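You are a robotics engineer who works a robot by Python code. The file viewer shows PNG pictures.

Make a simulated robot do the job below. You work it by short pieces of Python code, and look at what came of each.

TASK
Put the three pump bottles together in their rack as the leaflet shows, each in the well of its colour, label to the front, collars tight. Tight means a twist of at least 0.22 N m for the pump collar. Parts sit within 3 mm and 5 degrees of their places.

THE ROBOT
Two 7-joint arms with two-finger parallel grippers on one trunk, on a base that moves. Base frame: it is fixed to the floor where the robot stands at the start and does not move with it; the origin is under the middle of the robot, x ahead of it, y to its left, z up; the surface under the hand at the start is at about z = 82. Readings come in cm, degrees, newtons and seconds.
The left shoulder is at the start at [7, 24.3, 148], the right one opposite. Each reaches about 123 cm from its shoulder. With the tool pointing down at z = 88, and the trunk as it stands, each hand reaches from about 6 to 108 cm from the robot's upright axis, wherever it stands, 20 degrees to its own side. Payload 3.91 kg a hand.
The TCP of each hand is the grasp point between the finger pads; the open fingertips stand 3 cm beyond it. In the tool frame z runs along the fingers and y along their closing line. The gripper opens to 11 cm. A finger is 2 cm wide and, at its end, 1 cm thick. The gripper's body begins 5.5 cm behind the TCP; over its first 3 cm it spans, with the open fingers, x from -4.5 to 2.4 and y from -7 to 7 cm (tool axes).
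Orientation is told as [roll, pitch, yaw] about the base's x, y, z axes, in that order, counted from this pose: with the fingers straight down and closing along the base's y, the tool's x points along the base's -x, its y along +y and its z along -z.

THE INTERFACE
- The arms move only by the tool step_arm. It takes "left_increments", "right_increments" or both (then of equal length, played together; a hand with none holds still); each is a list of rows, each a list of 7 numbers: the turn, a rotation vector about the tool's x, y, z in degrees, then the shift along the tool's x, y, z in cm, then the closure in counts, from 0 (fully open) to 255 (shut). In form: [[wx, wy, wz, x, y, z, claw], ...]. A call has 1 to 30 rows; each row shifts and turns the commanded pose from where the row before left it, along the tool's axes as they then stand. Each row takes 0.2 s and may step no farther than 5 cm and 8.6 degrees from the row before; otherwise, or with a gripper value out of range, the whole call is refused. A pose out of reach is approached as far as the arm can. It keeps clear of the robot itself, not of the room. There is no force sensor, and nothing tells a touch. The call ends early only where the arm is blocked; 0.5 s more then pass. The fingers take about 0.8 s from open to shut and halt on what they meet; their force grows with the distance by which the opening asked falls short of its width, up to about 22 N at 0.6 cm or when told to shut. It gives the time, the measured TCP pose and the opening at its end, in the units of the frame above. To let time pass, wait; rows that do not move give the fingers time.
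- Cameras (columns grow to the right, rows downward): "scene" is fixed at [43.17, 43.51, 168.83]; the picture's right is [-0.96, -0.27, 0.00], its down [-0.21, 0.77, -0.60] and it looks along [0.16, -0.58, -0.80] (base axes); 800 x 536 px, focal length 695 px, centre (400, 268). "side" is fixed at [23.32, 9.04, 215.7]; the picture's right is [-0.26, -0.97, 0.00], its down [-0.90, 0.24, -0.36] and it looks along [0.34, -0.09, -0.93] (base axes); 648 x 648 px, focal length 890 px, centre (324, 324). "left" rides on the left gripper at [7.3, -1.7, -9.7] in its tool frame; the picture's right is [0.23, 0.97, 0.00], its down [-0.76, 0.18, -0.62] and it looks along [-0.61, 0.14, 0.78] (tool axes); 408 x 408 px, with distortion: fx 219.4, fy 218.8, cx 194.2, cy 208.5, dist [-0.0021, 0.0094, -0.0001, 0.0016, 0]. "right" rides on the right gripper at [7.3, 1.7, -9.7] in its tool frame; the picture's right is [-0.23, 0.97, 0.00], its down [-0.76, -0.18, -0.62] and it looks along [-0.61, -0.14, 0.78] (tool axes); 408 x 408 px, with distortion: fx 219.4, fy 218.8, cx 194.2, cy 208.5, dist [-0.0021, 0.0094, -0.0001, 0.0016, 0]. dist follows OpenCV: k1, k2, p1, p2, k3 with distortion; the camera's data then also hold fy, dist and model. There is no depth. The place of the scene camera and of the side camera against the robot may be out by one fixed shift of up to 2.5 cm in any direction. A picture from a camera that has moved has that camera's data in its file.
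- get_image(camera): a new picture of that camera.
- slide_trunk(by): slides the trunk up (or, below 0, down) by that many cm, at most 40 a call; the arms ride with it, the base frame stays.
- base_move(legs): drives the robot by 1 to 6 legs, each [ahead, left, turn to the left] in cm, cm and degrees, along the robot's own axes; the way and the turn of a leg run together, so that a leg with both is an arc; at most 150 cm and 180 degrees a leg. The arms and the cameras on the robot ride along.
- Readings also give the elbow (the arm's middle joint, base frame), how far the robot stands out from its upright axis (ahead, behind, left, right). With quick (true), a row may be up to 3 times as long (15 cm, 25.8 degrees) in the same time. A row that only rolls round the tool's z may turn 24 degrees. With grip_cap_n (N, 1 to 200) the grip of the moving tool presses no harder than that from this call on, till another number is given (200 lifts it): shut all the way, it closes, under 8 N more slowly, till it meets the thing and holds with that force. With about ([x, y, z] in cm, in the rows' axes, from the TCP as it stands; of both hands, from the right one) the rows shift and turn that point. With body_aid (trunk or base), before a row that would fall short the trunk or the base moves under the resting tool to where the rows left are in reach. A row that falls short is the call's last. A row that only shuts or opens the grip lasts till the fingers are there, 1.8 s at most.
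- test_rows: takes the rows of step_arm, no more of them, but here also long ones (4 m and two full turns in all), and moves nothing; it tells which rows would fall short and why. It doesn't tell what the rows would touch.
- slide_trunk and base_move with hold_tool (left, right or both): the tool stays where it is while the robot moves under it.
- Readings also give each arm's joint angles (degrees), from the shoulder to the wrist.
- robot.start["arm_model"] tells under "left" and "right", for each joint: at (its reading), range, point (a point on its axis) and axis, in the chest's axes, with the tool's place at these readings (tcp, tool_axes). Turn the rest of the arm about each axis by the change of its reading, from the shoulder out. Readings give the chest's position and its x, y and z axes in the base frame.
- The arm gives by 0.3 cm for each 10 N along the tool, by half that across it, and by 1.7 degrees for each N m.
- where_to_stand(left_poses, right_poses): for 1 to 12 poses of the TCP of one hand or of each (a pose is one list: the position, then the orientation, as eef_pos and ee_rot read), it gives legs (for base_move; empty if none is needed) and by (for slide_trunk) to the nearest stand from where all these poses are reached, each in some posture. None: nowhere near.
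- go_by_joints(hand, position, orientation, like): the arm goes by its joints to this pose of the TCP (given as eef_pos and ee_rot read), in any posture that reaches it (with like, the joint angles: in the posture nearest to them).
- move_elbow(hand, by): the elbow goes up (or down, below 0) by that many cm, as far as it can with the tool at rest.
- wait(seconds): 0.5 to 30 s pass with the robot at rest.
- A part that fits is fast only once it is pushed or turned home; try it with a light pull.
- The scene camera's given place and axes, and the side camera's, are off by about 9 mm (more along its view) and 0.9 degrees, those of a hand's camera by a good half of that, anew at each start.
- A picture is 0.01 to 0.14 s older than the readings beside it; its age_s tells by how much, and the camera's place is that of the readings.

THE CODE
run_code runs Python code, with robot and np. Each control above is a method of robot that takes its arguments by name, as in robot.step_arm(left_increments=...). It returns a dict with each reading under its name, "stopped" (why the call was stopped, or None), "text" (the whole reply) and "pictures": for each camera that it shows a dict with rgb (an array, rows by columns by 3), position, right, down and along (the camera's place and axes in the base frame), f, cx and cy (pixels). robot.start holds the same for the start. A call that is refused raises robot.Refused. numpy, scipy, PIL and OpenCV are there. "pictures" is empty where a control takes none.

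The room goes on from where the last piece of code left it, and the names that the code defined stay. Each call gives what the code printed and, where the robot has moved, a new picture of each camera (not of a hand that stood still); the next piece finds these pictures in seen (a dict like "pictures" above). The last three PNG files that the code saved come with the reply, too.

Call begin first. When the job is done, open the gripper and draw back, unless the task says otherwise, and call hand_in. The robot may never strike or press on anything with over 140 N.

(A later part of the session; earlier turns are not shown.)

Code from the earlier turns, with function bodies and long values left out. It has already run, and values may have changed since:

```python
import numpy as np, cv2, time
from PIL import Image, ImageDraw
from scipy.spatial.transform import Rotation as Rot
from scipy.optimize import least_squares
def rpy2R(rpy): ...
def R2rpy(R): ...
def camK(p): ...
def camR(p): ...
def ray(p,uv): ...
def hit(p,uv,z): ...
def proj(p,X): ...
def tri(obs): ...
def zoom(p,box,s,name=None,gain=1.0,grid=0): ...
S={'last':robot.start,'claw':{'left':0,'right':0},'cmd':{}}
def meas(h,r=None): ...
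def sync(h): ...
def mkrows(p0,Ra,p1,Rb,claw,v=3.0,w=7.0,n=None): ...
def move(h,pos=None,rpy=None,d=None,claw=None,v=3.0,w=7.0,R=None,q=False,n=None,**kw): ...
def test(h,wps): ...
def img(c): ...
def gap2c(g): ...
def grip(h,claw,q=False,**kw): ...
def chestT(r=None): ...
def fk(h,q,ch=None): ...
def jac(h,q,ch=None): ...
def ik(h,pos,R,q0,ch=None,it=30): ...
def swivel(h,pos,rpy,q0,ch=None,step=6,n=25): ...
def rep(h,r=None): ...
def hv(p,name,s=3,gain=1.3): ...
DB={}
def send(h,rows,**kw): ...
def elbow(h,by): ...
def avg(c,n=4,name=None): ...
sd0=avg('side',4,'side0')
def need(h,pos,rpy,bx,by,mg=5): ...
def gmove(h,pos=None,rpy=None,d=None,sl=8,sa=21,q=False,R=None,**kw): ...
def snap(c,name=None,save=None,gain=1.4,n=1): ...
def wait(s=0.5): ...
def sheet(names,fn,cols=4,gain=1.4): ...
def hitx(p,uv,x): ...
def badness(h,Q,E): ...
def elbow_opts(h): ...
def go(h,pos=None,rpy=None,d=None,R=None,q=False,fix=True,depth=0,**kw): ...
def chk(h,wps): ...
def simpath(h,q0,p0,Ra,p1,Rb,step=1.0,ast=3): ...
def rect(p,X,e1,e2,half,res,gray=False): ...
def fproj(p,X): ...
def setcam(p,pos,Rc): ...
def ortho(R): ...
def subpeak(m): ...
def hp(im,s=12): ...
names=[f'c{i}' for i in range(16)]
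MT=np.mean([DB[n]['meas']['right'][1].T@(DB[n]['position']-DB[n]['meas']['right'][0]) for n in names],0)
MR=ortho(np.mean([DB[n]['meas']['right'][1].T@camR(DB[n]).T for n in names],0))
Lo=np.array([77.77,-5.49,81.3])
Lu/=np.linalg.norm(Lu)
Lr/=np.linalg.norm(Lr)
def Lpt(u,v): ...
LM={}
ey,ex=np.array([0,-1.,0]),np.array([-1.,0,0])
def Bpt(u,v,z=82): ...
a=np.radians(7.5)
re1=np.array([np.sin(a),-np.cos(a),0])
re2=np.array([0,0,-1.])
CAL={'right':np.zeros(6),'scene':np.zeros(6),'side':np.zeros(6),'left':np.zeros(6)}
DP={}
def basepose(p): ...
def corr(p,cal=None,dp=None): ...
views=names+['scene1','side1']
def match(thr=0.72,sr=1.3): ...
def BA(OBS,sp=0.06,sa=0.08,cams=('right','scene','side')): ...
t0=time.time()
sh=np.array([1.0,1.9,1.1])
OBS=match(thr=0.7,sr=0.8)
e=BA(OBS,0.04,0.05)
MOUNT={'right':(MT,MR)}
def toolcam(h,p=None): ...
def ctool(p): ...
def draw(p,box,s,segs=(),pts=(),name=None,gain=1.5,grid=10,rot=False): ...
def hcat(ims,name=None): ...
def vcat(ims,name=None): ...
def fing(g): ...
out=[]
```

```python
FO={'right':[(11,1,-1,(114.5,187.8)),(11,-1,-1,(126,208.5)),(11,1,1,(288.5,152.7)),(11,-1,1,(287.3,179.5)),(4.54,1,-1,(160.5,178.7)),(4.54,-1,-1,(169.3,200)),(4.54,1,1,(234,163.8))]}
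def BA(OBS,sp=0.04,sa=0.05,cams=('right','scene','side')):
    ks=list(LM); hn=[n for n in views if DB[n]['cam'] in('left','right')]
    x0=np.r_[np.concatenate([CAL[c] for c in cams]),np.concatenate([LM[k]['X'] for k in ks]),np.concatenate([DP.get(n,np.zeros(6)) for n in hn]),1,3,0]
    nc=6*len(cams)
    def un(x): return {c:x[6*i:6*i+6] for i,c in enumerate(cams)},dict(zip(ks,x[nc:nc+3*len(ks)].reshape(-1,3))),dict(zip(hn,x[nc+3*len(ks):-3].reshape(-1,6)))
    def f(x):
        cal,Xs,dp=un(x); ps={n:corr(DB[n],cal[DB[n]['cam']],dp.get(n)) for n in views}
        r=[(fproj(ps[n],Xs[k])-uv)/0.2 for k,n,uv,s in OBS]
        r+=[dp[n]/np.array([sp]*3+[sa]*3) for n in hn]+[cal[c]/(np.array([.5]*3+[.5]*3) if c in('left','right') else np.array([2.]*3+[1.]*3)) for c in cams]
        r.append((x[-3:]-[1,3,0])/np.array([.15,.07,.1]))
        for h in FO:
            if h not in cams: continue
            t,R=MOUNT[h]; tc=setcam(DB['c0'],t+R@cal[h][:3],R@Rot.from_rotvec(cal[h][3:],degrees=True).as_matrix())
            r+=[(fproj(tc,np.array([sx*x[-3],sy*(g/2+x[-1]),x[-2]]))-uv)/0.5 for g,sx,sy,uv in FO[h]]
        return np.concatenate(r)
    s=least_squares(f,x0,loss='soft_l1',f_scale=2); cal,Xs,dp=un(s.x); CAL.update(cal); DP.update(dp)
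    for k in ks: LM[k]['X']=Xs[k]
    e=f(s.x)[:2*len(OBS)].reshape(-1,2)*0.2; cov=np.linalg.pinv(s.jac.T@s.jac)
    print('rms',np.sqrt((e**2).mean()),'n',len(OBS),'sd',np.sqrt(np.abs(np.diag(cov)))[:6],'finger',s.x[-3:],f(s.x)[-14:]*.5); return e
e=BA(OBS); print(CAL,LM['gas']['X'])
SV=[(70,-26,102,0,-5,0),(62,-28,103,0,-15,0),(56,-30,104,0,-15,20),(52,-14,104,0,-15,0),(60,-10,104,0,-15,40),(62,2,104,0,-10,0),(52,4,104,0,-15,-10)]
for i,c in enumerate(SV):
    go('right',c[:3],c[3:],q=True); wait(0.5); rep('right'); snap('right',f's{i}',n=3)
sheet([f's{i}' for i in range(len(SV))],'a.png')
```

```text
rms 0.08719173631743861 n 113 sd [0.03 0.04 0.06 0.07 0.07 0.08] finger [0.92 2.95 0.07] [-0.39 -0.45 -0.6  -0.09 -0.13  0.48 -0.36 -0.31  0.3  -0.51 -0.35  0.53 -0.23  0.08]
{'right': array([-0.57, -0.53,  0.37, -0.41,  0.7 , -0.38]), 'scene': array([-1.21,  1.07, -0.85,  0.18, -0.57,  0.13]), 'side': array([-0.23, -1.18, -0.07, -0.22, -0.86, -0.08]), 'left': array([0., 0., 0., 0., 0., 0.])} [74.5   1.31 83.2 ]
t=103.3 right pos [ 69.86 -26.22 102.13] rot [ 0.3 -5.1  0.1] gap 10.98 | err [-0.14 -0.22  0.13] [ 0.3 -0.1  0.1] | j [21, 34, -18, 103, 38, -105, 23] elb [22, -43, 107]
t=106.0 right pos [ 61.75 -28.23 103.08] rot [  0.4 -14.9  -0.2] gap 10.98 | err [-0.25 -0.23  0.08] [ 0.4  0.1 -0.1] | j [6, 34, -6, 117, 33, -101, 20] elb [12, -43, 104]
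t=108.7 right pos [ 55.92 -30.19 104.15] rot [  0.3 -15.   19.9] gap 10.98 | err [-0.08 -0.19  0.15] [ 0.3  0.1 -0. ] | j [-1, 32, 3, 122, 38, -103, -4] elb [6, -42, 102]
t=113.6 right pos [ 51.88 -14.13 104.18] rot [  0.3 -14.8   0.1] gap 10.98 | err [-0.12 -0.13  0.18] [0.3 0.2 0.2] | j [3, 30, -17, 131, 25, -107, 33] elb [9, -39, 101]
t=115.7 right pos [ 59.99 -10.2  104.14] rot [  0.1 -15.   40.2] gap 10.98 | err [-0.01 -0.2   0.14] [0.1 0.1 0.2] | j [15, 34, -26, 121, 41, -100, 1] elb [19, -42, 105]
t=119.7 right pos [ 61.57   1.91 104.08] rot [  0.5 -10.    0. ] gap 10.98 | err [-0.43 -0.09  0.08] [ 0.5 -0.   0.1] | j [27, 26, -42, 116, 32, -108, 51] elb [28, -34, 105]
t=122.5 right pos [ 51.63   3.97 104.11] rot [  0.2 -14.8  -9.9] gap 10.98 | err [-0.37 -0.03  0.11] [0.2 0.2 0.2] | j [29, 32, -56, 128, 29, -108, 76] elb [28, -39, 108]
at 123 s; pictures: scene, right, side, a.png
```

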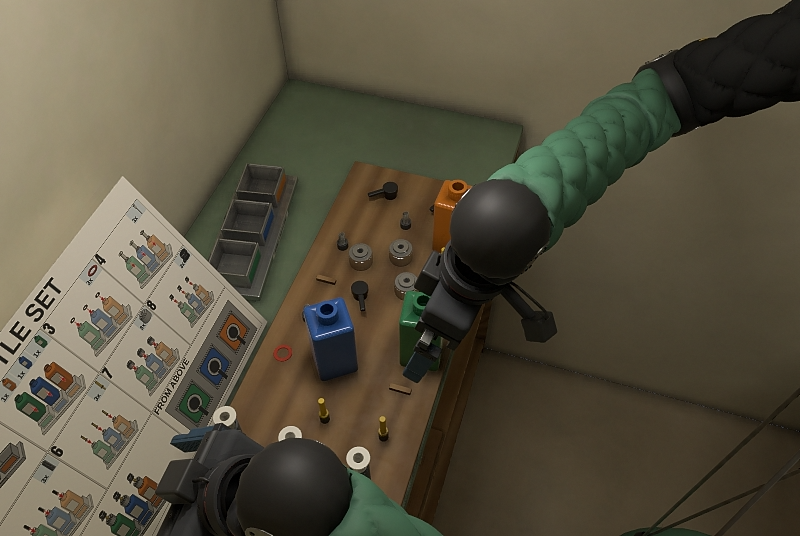

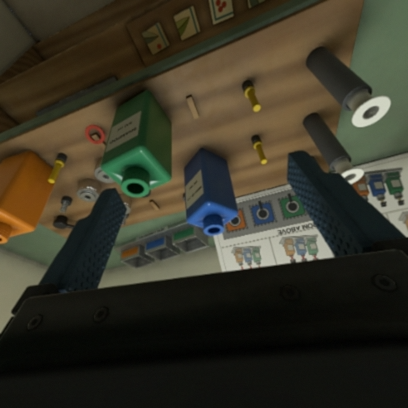

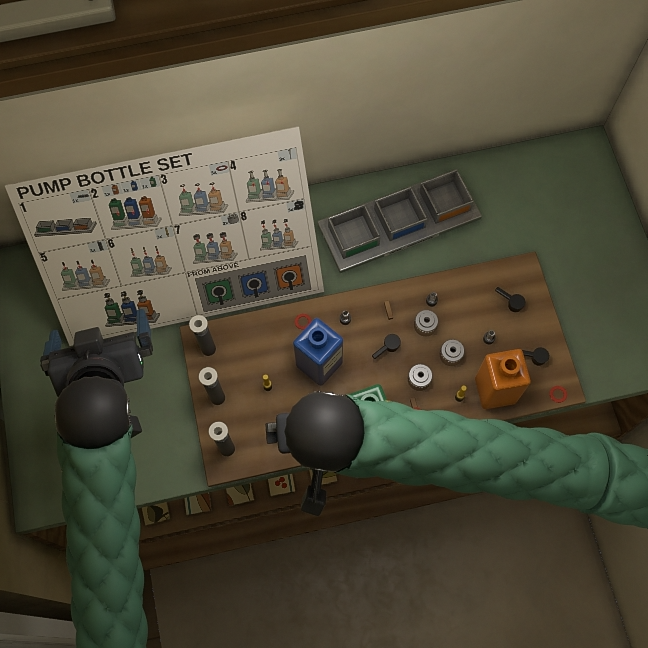

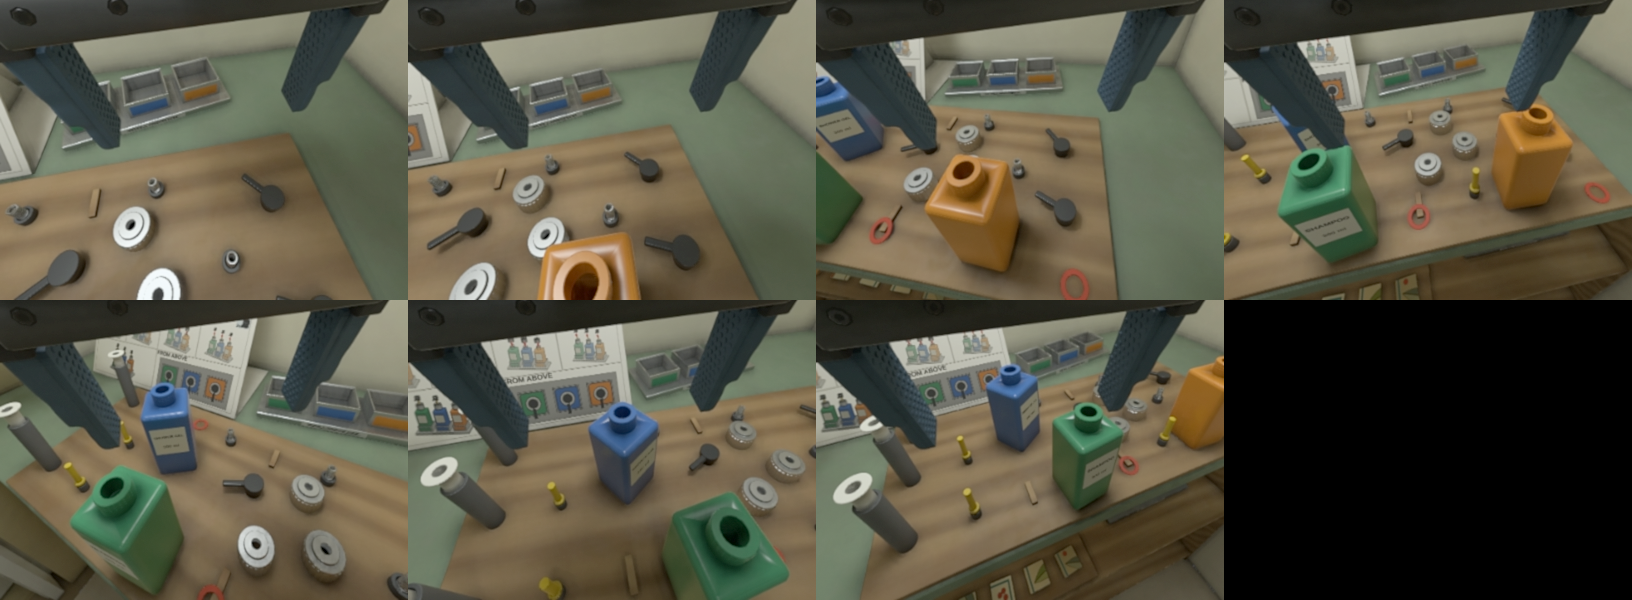

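```python
lib=r'''
def C(n): return corr(DB[n],dp=DP.get(n)) if isinstance(n,str) else corr(n)
def top(p,X,half,res=0.03,gain=1.5,tick=1.0,segs=(),yaw=0):
    "view from above on the plane through X: up is +x, right is -y"
    a=np.radians(yaw); e1=np.array([np.sin(a),-np.cos(a),0]); e2=np.array([-np.cos(a),-np.sin(a),0])
    return pview(p,X,e1,e2,half,res,gain,tick,segs)
def pview(p,X,e1,e2,half,res=0.03,gain=1.5,tick=1.0,segs=()):
    X=np.array(X,float); im,ok,uv=rect(p,X,e1,e2,half,res); im=Image.fromarray((255*(im/255.)**(1/gain)).astype(np.uint8)); d=ImageDraw.Draw(im)
    cx,cy=(im.width-1)/2,(im.height-1)/2
    if tick:
        for i in range(-30,31):
            for j in range(-30,31):
                x,y=cx+i*tick/res,cy+j*tick/res
                if 0<=x<im.width and 0<=y<im.height:
                    s=5 if i==j==0 else 1; d.line([x-s,y,x+s,y],fill=(255,255,0)); d.line([x,y-s,x,y+s],fill=(255,255,0))
    n=np.cross(e1,e2)
    for sg in segs:
        col=(255,0,255)
        if isinstance(sg,tuple): sg,col=sg
        v=np.array(sg,float)-p['position']; Y=p['position']+v*(((X-p['position'])@n)/(v@n))[:,None]-X
        d.line([(cx+y@e1/res,cy+y@e2/res) for y in Y],fill=col)
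    return im
def circ(c,r,n=48,R=None):
    t=np.linspace(0,2*np.pi,n+1); P_=np.c_[r*np.cos(t),r*np.sin(t),0*t]
    return np.array(c)+(P_ if R is None else P_@R.T)
def Rz(a): return Rot.from_euler('z',a,degrees=True).as_matrix()
def rectg(c,hx,hy,yaw): return np.array(c)+np.array([[hx,hy,0],[hx,-hy,0],[-hx,-hy,0],[-hx,hy,0],[hx,hy,0]])@Rz(yaw).T
'''
open('lib9.py','w').write(lib); exec(lib)
vcat([hcat([top(C(n),[87,-20.5,86.3],(14,6.5),0.035,yaw=7) for n in ns]) for ns in(['c2','c1'],['c15','c14'],['side1','scene1'])],'a.png')
```

```text
at 123 s; pictures: a.png
```

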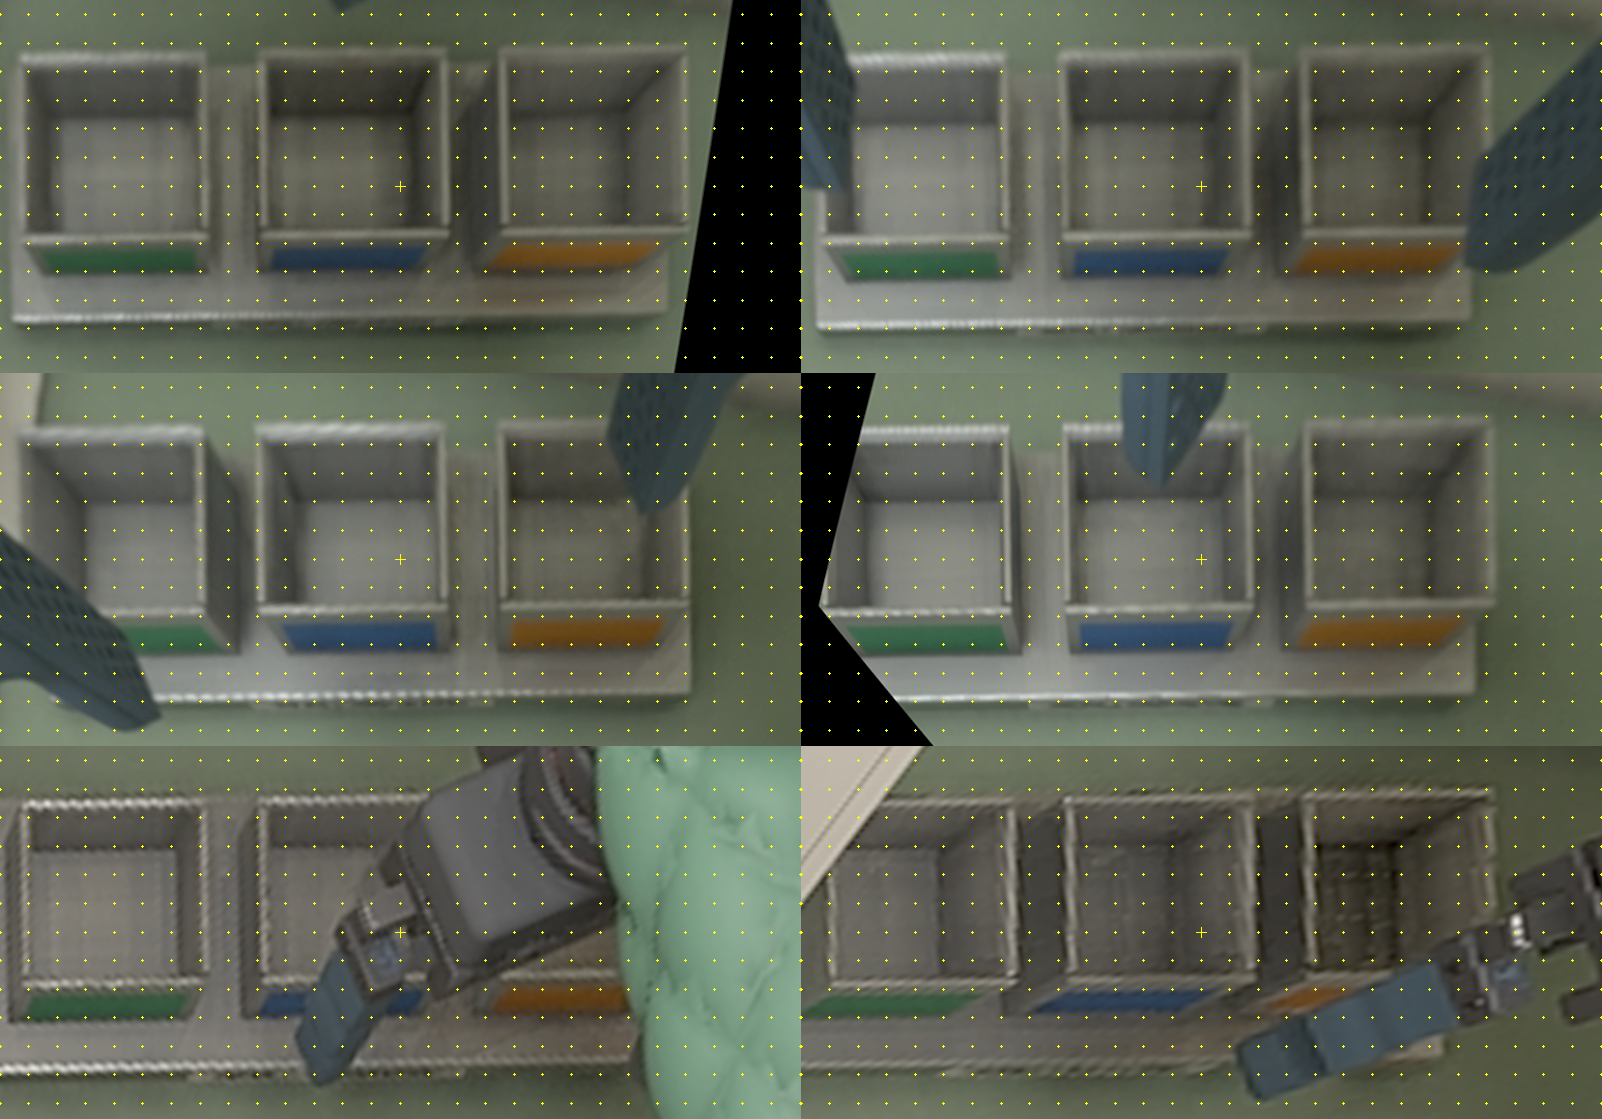

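```python
lib=r'''
from scipy.optimize import minimize
from scipy.ndimage import map_coordinates, gaussian_filter, gaussian_laplace
def dens(L,step=0.15):
    L=np.array(L,float); o=[]
    for a,b in zip(L[:-1],L[1:]):
        n=max(1,int(round(np.linalg.norm(b-a)/step))); o.append(a+(b-a)*np.arange(n)[:,None]/n)
    return np.vstack(o+[L[-1:]])
def prep(p,s=0.8):
    f=np.log(p['rgb'].astype(float)+20)
    p['gx']=[gaussian_filter(f[...,c],s,order=(0,1)) for c in range(3)]; p['gy']=[gaussian_filter(f[...,c],s,order=(1,0)) for c in range(3)]
    p['rd']=-gaussian_laplace(f.mean(2),s+.2); return p
def smp(a,uv): return map_coordinates(a,[uv[:,1],uv[:,0]],order=3,prefilter=False,cval=0)
def escore(p,L,kind='edge',cap=0.25):
    uv=fproj(p,L)
    if kind=='ridge': return np.tanh(smp(p['rd'],uv)/0.08).mean()
    t=np.gradient(uv,axis=0); n=np.c_[-t[:,1],t[:,0]]; n/=np.linalg.norm(n,axis=1)[:,None]+1e-9
    g=np.array([smp(p['gx'][c],uv)*n[:,0]+smp(p['gy'][c],uv)*n[:,1] for c in range(3)])
    if kind=='edge': return np.tanh(np.sqrt((g**2).mean(0))/cap).mean()
    return np.tanh(np.array(kind)@g/cap).mean()
def efit(ps,model,x0,st,sig=(1.6,0.7),pr=True):
    "model(x,p) -> list of (curve, kind)"
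    x=np.array(x0,float); st=np.array(st,float); fr=st>0
    for s in sig:
        qs=[prep(dict(p),s) for p in ps]
        def f(y):
            z=x.copy(); z[fr]+=y*st[fr]; return -sum(escore(q,L,k) for q in qs for L,k in model(z,q))
        n=fr.sum(); r=minimize(f,np.zeros(n),method='Nelder-Mead',options=dict(initial_simplex=np.vstack([np.zeros(n),np.eye(n)*s/1.6]),xatol=0.02,fatol=1e-4,maxfev=900))
        x[fr]+=r.x*st[fr]
    if pr: print(x,'score',round(-r.fun/len(ps),3))
    return x
def sq(c,h,yaw,n=16,fr=0.8,hy=None):
    hy=hy or h; t=np.linspace(-fr,fr,n); o=0*t
    return [np.array(c)+np.c_[a,b,o]@Rz(yaw).T for a,b in((o+h,t*hy),(o-h,t*hy),(t*h,o+hy),(t*h,o-hy))]
'''
open('lib10.py','w').write(lib); exec(lib)
def rackm(x,p):
    return [(L,'ridge') for k in(-1,0,1) for L in sq(x[:3]+Rz(x[3])@[0,k*x[4],0],x[5],x[3])]
x0=np.r_[np.array([87,-20.5,86.35])+Rz(7)@[1.5,1.65,0],7.8,8.4,3.12]
ps=[C(n) for n in['c0','c1','c2','c3','c4','c11','c13','c14','c15','f0','s0']]
RK=efit(ps,rackm,x0,[.1,.1,.1,.4,.05,.05])
for n in['c1','c2','c14','c15','f0']: efit([C(n)],rackm,RK,[.1,.1,0,.4,0,0])
vcat([hcat([top(C(n),X,5.5,0.04) for n in ns]) for X,ns in(([66.5,0.5,95.3],['side0','scene0','s4','s5','s6','c7']),([54.5,-4.5,95.3],['side0','scene0','s3','s4','s5','s6']),([55.5,-30.5,95.3],['side0','scene0','s1','s2','s3','s6']))],'a.png')
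```

```text
[ 88.16 -18.74  86.52   7.86   8.38   3.15] score 8.254
[ 88.1  -18.7   86.52   7.99   8.38   3.15] score 9.727
[ 88.14 -18.66  86.52   7.85   8.38   3.15] score 10.942
[ 88.11 -18.8   86.52   7.9    8.38   3.15] score 9.501
[ 88.06 -18.69  86.52   8.05   8.38   3.15] score 9.467
[ 88.25 -18.78  86.52   7.92   8.38   3.15] score 9.631
at 123 s; pictures: a.png
```

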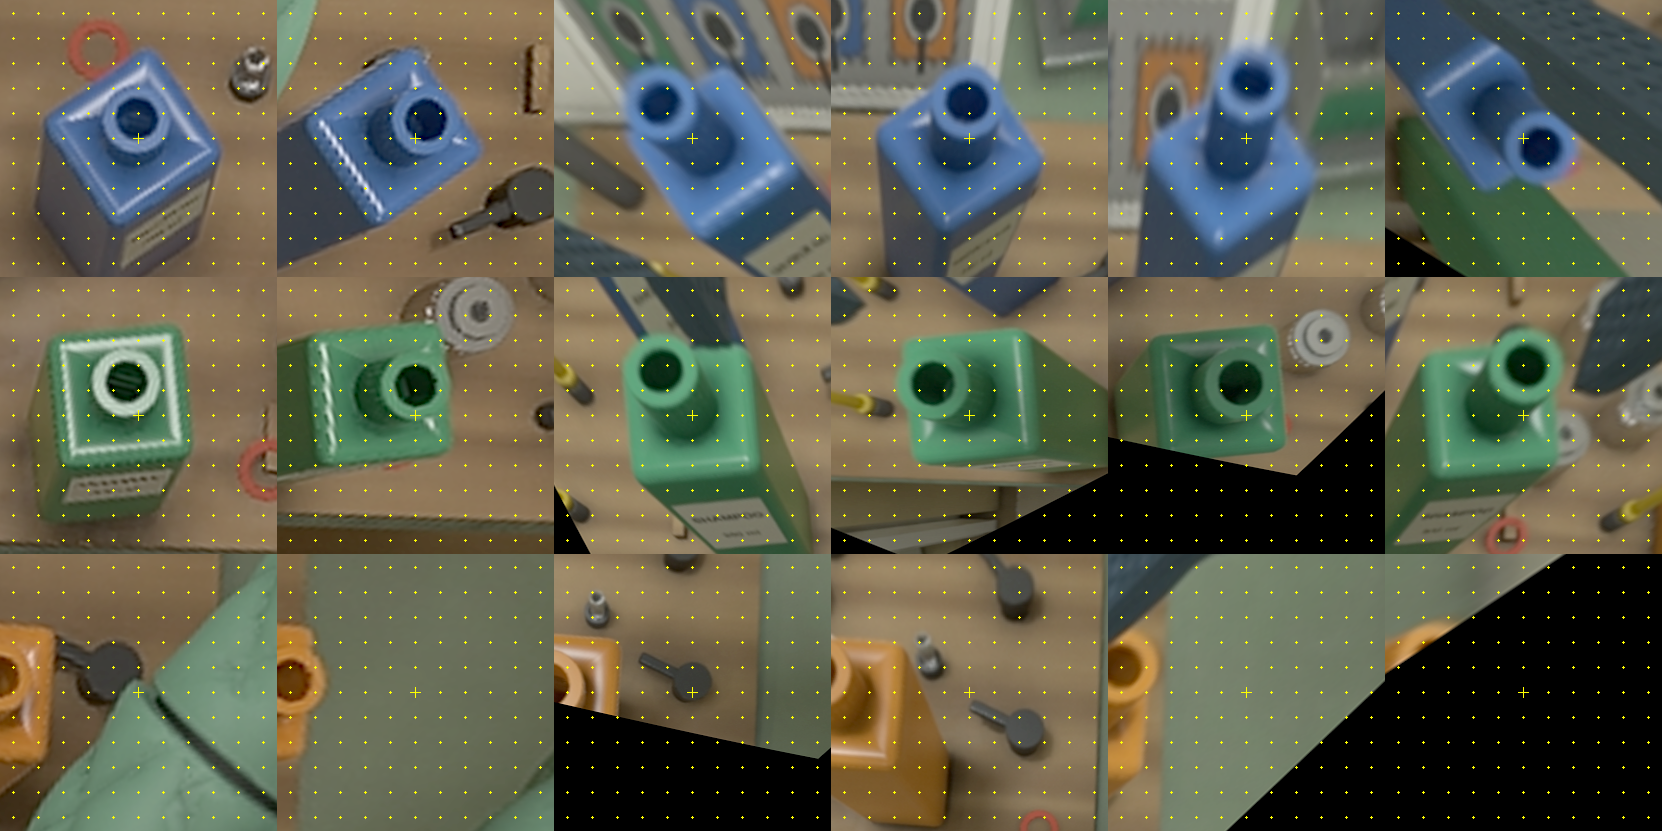

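```python
def neckm(x,p): return [(circ(x[:3],x[3]),'edge'),(circ(x[:3],x[4]),'edge')]
BV={'blue':['side0','scene0','s4','s5','s6','c8','c9','c10'],'green':['side0','scene0','s3','s4','s5','s6'],'orange':['side0','scene0','s2','s3']}
B0={'blue':[66.7,0.55,97],'green':[55.4,-4.1,97],'orange':[55.8,-24.8,97]}
BT={}
for k in BV:
    BT[k]=efit([C(n) for n in BV[k]],neckm,[*B0[k],.82,1.4],[.15,.15,.15,.03,.03],sig=(2.2,1.2,.7))
def boxm(c,h,yaw,z0,z1):
    a=rectg([c[0],c[1],z0],h,h,yaw);b=rectg([c[0],c[1],z1],h,h,yaw); return [a,b]+[np.array([a[i],b[i]]) for i in range(4)]
BY={'blue':35,'green':4,'orange':-3}
vcat([hcat([top(C(n),[*BT[k][:2],94.3],5,0.035,segs=[circ(BT[k][:3],BT[k][3]),circ(BT[k][:3],BT[k][4])]+boxm(BT[k],2.65,BY[k],83,94.3),tick=0,yaw=BY[k]) for n in BV[k][:6]]) for k in BV],'a.png')
```

```text
[66.96  0.67 96.31  0.81  1.35] score 1.328
[55.56 -3.82 96.27  0.81  0.81] score 1.818
[ 55.82 -24.74  96.14   0.8    0.8 ] score 1.781
at 123 s; pictures: a.png
```

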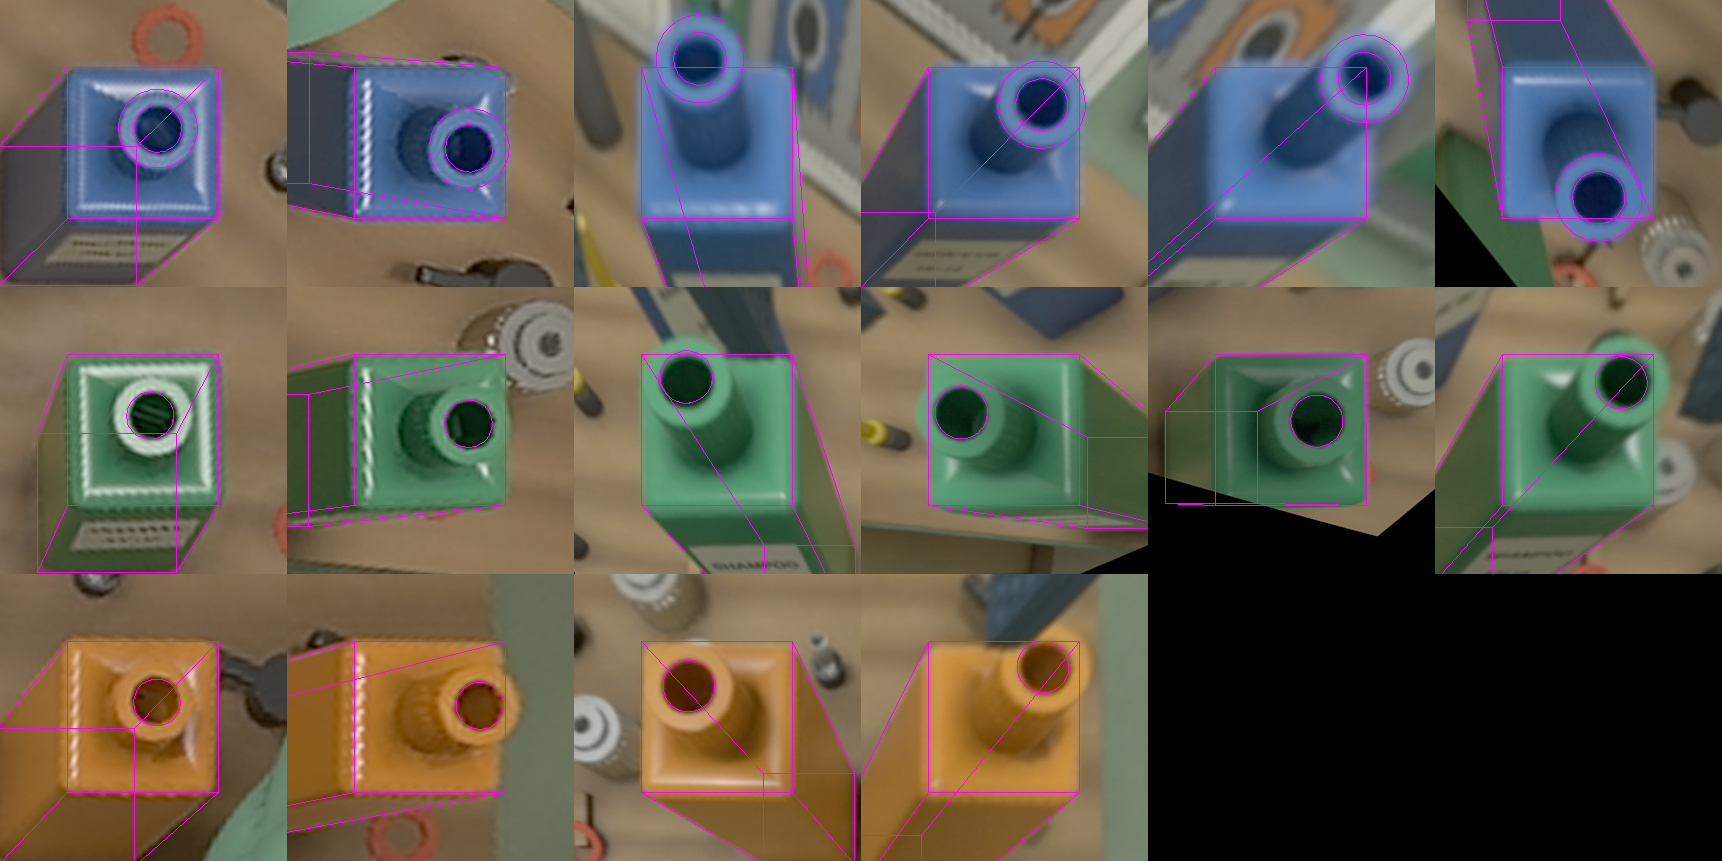

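```python
s0,c0_=C('side0'),C('scene1')
print('corner',tri([(s0,(604,126)),(c0_,(288,80))]),'leaflet top',tri([(s0,(299,127)),(c0_,(123,177))]),'bottom',tri([(s0,(324,292)),(c0_,(267,322))]))
ims=[top(C(n),[95,-20,82.4],(22,5),0.06) for n in['side0','scene0','c1','c14','c15','f0']]
vcat([hcat(ims[:2]),hcat(ims[2:4]),hcat(ims[4:])],'a.png')
nl=np.cross(Lr,Lu); X=LM['hd']['X']
A=np.array([LM[k]['X'] for k in['g','b','o','8','hd','b8','ab','b7','b4']]); nl=np.linalg.svd(A-A.mean(0))[2][-1]; nl*=-np.sign(nl[0]); print(nl)
Lr=np.cross([0,0,1.],nl);Lr/=np.linalg.norm(Lr); Lr*=-np.sign(Lr[1]); Lu=np.cross(nl,Lr); Lu*=np.sign(Lu[2]); print(Lr,Lu,X)
hcat([pview(C(n),X,Lr,-Lu,(6,19),0.05) for n in['side0','scene1','c11','c10','c5']],'b.png')
p=C(snap('side',n=2)); q=C(snap('scene',n=2))
def tbox(h,x0,x1,y0,y1,z0,z1):
    t,R=meas(h); a=np.array([[x0,y0,z0],[x1,y0,z0],[x1,y1,z0],[x0,y1,z0],[x0,y0,z0]]);b=a.copy();b[:,2]=z1
    return [t+L@R.T for L in[a,b]+[np.array([a[i],b[i]]) for i in range(4)]]
hcat([draw(p,(10,300,170,460),5,tbox('left',-2.4,2.4,-6,6,-5.5,-9)),draw(q,(390,230,570,400),5,tbox('right',-2.4,2.4,-6,6,-5.5,-9))],'c.png')
```

```text
corner (array([ 97.69, -59.05,  80.89]), [0.5, 0.5]) leaflet top (array([ 93.78,  -3.8 , 108.16]), [0.1, 0.1]) bottom (array([78.94, -3.24, 82.45]), [0.2, 0.2])
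[-0.87  0.03  0.5 ]
[-0.03 -1.    0.  ] [ 0.5  -0.02  0.87] [87.4  -1.22 97.41]
at 123 s; pictures: a.png, b.png, c.png
```

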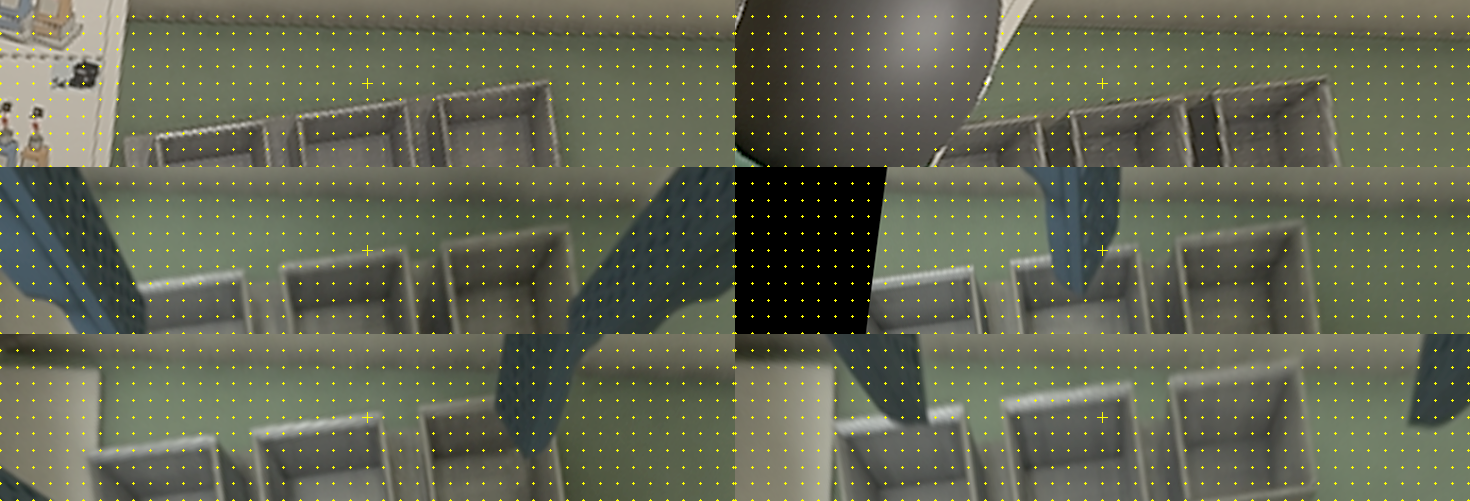

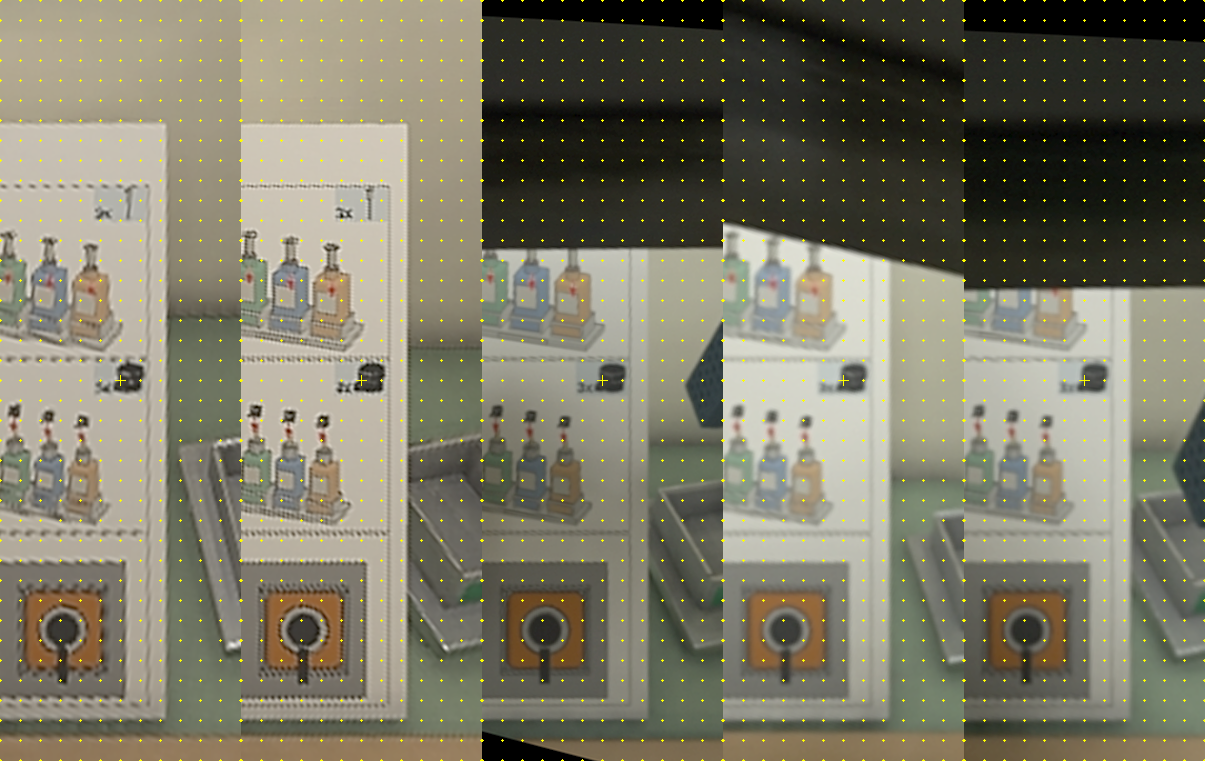

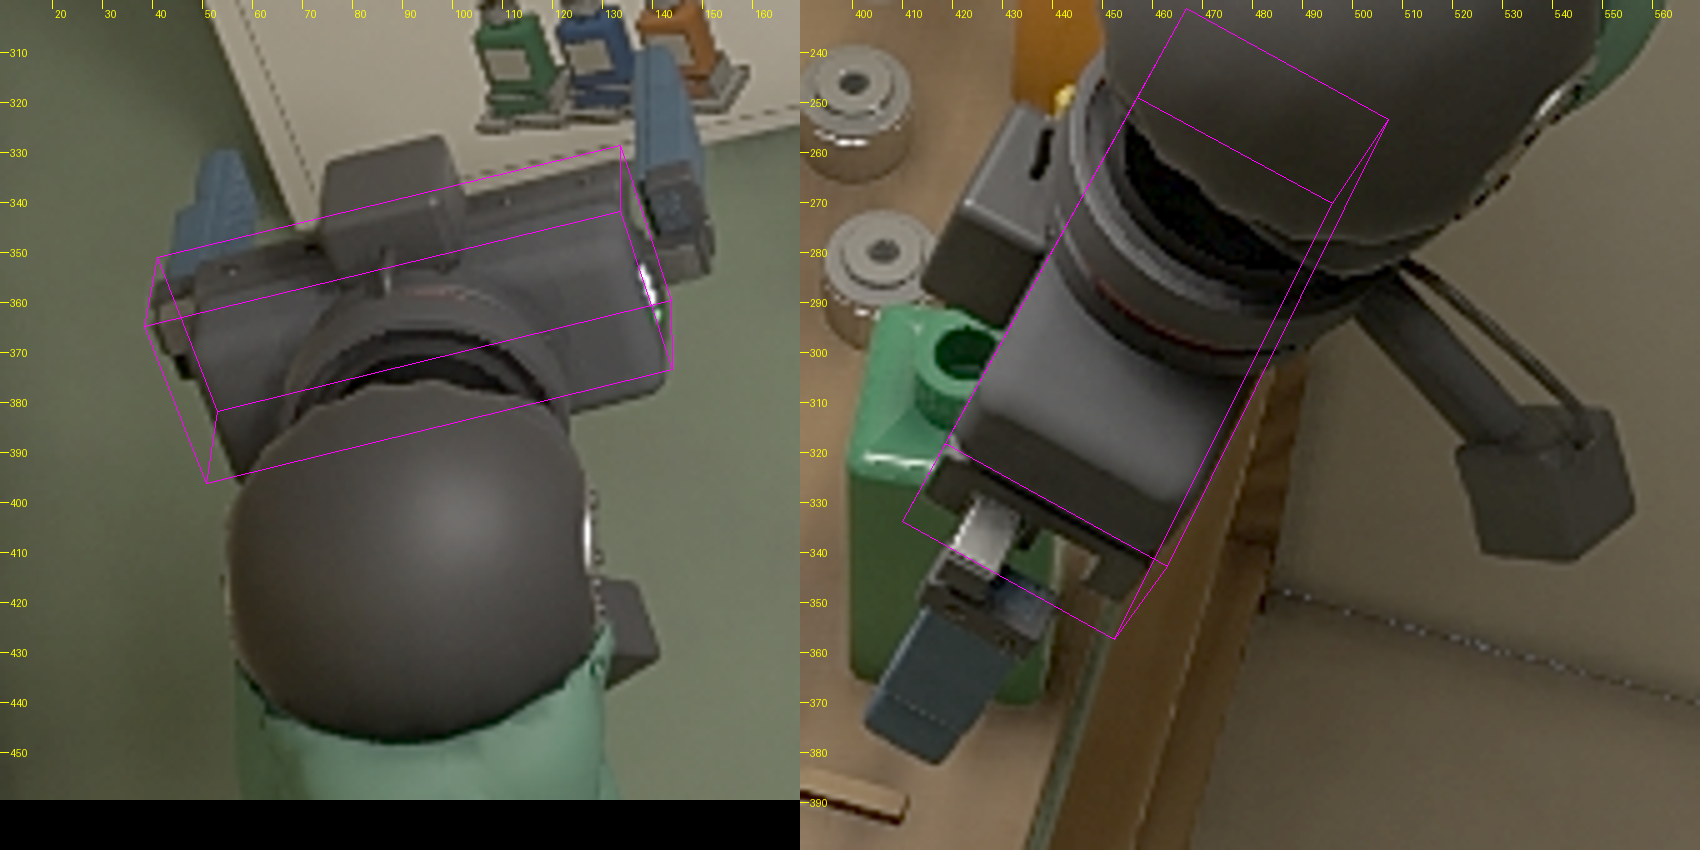

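```python
lib=r'''
def RT(yaw,pitch=0,roll=0): return rpy2R([roll,pitch,yaw])
def now(h='right',n=1,name=None):
    p=snap(h,name,n=n); return (*ctool(p),p)
def fine(h,pos,R,tol=0.05,atol=0.25,n=3,v=1.5,q=False,zonly=False):
    pos=np.array(pos,float)
    for i in range(n+1):
        t,Rt,p=now(h); e=pos-t; er=Rot.from_matrix(R@Rt.T).as_rotvec(degrees=True)
        if (np.abs(e).max()<tol and np.linalg.norm(er)<atol) or i==n: break
        cp,cR=S['cmd'][h]; move(h,cp+e,R=Rot.from_rotvec(er,degrees=True).as_matrix()@cR,q=True,v=v,n=None if np.linalg.norm(e)>1 else 2)
    if not q: print('fine',i,'tool',t,R2rpy(Rt),'err',-e,-er,'j',np.round(S['last'][h+'_joint angles']).astype(int).tolist(),'elb',np.round(S['last'][h+'_elbow']))
    return t,Rt
def where(h='right',s=''):
    t,Rt,p=now(h); cp,cR=S['cmd'][h]
    print(s,'tool',t,R2rpy(Rt),'-cmd',t-cp,Rot.from_matrix(Rt@cR.T).as_rotvec(degrees=True),'gap',S['last'][h+'_finger_gap']); return t,Rt
def views3(X,half=6,s=None,name='a.png',segs=(),hand=('right',),n=2,gain=1.5,size=520,tag=None):
    ims=[];ps={}
    for c in(*hand,'scene','side'):
        p=C(snap(c,tag and tag+c,n=n)); ps[c]=p; u=fproj(p,np.array(X,float)); r=half*p['f']/((np.array(X)-p['position'])@p['along'])
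        r=int(max(r,8)); u=np.round(u); ims.append(draw(p,(u[0]-r,u[1]-r,u[0]+r,u[1]+r),size/2/r,segs,gain=gain,grid=0,rot=c in('left','right')))
    hcat(ims,name); return ps
'''
open('lib11.py','w').write(lib); exec(lib)
WELL={k:np.array([88.15,-18.73,0])+Rz(7.9)@[0,8.39*s,0] for k,s in(('green',1),('blue',0),('orange',-1))}; RY=7.9
print(WELL)
b=BT['blue']
go('right',[b[0]-1,b[1],103],[0,-15,35],claw=gap2c(8))
go('right',[b[0],b[1],99],[0,-15,35],v=2)
fine('right',[b[0],b[1],99],RT(35,-15))
ps=views3([b[0],b[1],95],7,segs=[circ(b[:3],.8)]+boxm(b,2.7,35,83,94.2))
```

```text
{'green': array([ 87.  , -10.42,   0.  ]), 'blue': array([ 88.15, -18.73,   0.  ]), 'orange': array([ 89.3 , -27.04,   0.  ])}
t=124.4 right pos [ 65.65   0.61 103.2 ] rot [  0.3 -14.9  35.1] gap 7.97 | err [-0.31 -0.06  0.2 ] [0.2 0.2 0.2] | j [41, 38, -59, 113, 48, -86, 25] elb [34, -44, 115]
t=125.3 right pos [66.68  0.7  99.09] rot [  0.3 -15.   34.9] gap 7.97 | err [-0.28  0.03  0.09] [ 0.2  0.2 -0. ] | j [39, 37, -60, 109, 46, -83, 24] elb [33, -43, 114]
fine 3 tool [67.05  0.81 99.01] [  0.02 -14.88  35.18] err [0.08 0.14 0.01] [-0.05  0.11  0.19] j [40, 37, -60, 108, 45, -83, 23] elb [ 34. -43. 114.]
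at 128 s; pictures: scene, right, side, a.png
```

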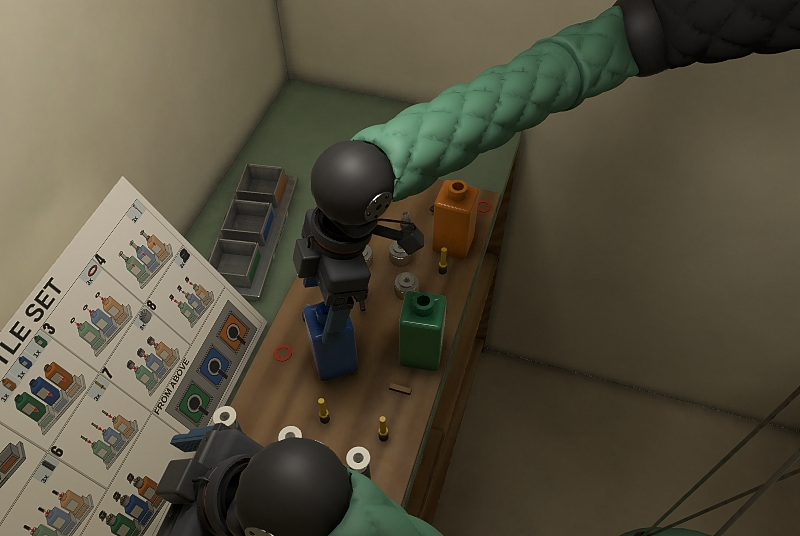

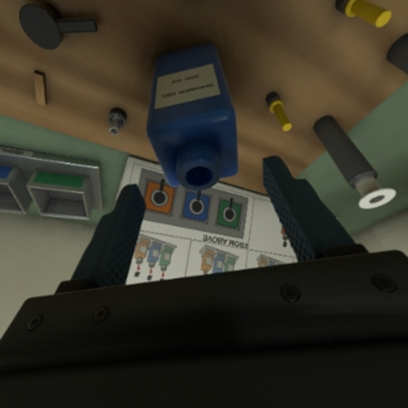

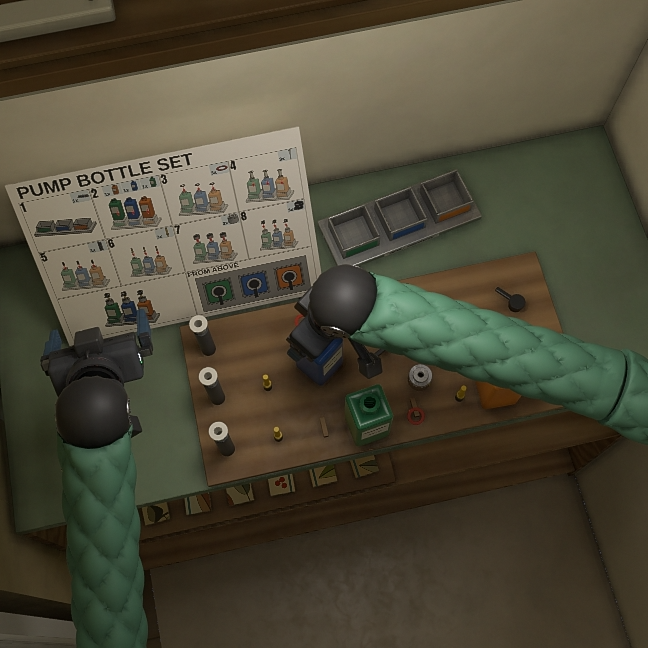

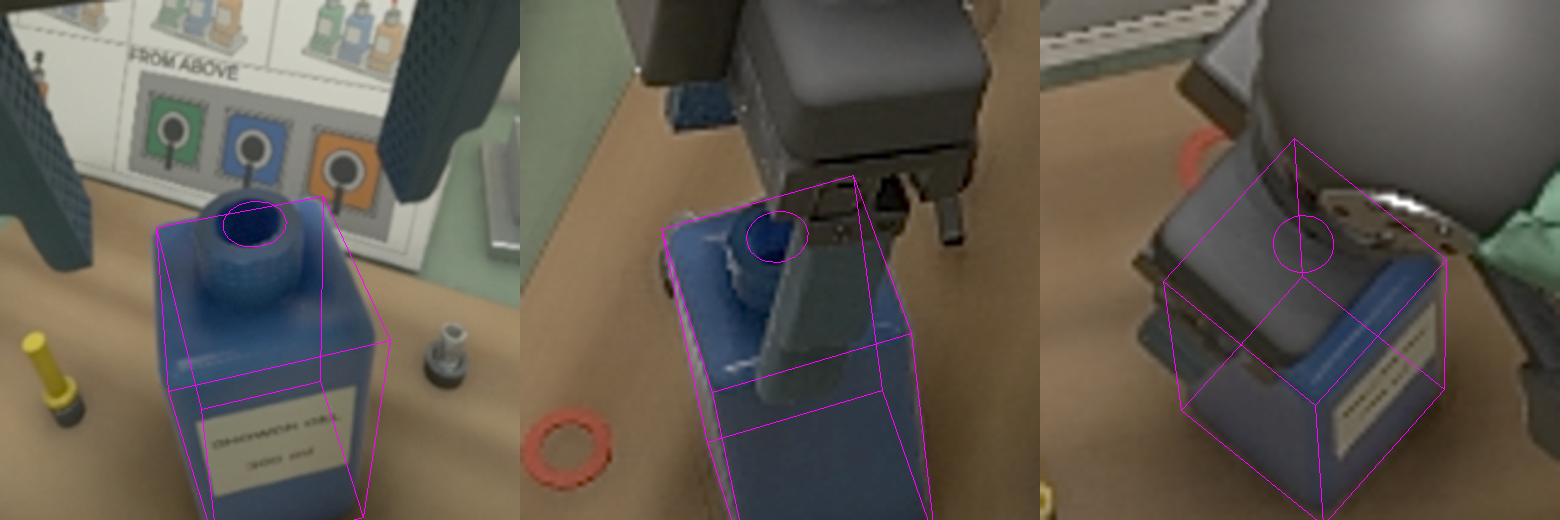

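```python
def hole(x,p): return [(circ(x[:3],0.8),'edge')]
for i in range(4):
    t,Rt,p=now(n=2); x=efit([C(p)],hole,b[:3],[.1,.1,0],pr=False)
    print(S['last']['t'],'cam',t,R2rpy(Rt),'read',S['last']['right_eef_pos'],'cmd',S['cmd']['right'][0],'hole',x-b[:3],'true',t-(x-b[:3]),S['last']['robot x, y, heading'],S['last']['chest position'])
    wait(0.5)
for d in([0,0,-.5],[0.1,0,0],[0.1,0,0],[-0.1,0,0],[-0.1,0,0],[0,-.1,0],[0,-.1,0],[0,.1,0],[0,.1,0]):
    move('right',d=d,q=True); wait(.5)
    t,Rt,p=now(n=2); x=efit([C(p)],hole,b[:3],[.1,.1,0],pr=False); cp=S['cmd']['right'][0]
    print(d,'cam-cmd',t-cp,R2rpy(Rt),'read-cmd',np.array(S['last']['right_eef_pos'])-cp,'hole',x-b[:3],'true-cmd',t-(x-b[:3])-cp,S['last']['robot x, y, heading'])
```

```text
127.7 cam [67.05  0.81 99.01] [  0.02 -14.88  35.18] read [67.14, 0.64, 99.07] cmd [67.21  0.61 98.73] hole [-0.01  0.18  0.  ] true [67.06  0.63 99.01] [-3.6, 11.11, -0.2] [-2.53, 10.69, 147.93]
128.2 cam [67.04  0.82 99.  ] [  0.02 -14.88  35.18] read [67.14, 0.64, 99.07] cmd [67.21  0.61 98.73] hole [-0.01  0.18  0.  ] true [67.05  0.64 99.  ] [-3.6, 11.11, -0.2] [-2.53, 10.69, 147.93]
128.7 cam [67.04  0.82 99.  ] [  0.02 -14.88  35.18] read [67.14, 0.64, 99.06] cmd [67.21  0.61 98.73] hole [-0.01  0.19  0.  ] true [67.05  0.63 99.  ] [-3.6, 11.11, -0.2] [-2.53, 10.69, 147.93]
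129.2 cam [67.04  0.82 99.  ] [  0.02 -14.88  35.18] read [67.14, 0.64, 99.06] cmd [67.21  0.61 98.73] hole [-0.01  0.19  0.  ] true [67.05  0.64 99.  ] [-3.6, 11.11, -0.2] [-2.53, 10.69, 147.93]
[0, 0, -0.5] cam-cmd [-0.19  0.01  0.25] [ -0.06 -14.92  35.14] read-cmd [-0.16 -0.    0.21] hole [-0.    0.03  0.  ] true-cmd [-0.18 -0.02  0.25] [-3.6, 11.11, -0.2]
[0.1, 0, 0] cam-cmd [-0.23  0.12  0.33] [ -0.18 -14.82  35.11] read-cmd [-0.21  0.07  0.23] hole [-0.02  0.15  0.  ] true-cmd [-0.21 -0.03  0.33] [-3.6, 11.11, -0.2]
[0.1, 0, 0] cam-cmd [-0.11  0.05  0.23] [ -0.16 -14.82  35.14] read-cmd [-0.16 -0.    0.23] hole [-0.01  0.05  0.  ] true-cmd [-0.1   0.01  0.23] [-3.6, 11.11, -0.2]
[-0.1, 0, 0] cam-cmd [-0.01  0.05  0.23] [ -0.16 -14.82  35.13] read-cmd [-0.06 -0.    0.23] hole [-0.01  0.04  0.  ] true-cmd [0.01 0.01 0.23] [-3.6, 11.11, -0.2]
[-0.1, 0, 0] cam-cmd [-0.12  0.06  0.26] [ -0.09 -14.95  35.07] read-cmd [-0.19  0.16  0.25] hole [-0.03  0.07  0.  ] true-cmd [-0.09 -0.01  0.26] [-3.6, 11.11, -0.2]
[0, -0.1, 0] cam-cmd [-0.04 -0.05  0.35] [ -0.09 -14.95  35.11] read-cmd [-0.12 -0.05  0.21] hole [0.09 0.01 0.  ] true-cmd [-0.12 -0.06  0.35] [-3.6, 11.11, -0.2]
[0, -0.1, 0] cam-cmd [-0.14  0.05  0.27] [ -0.21 -14.86  35.09] read-cmd [-0.14 -0.02  0.27] hole [-0.02  0.01  0.  ] true-cmd [-0.12  0.04  0.27] [-3.6, 11.11, -0.2]
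[0, 0.1, 0] cam-cmd [-0.08 -0.01  0.25] [ -0.13 -14.87  35.11] read-cmd [-0.26 -0.03  0.26] hole [0.1  0.01 0.  ] true-cmd [-0.18 -0.02  0.25] [-3.6, 11.11, -0.2]
[0, 0.1, 0] cam-cmd [-0.09  0.18  0.23] [ -0.07 -14.95  35.13] read-cmd [-0.2   0.13  0.29] hole [0.06 0.12 0.  ] true-cmd [-0.15  0.05  0.23] [-3.6, 11.11, -0.2]
at 139 s; pictures: scene, right, side
```

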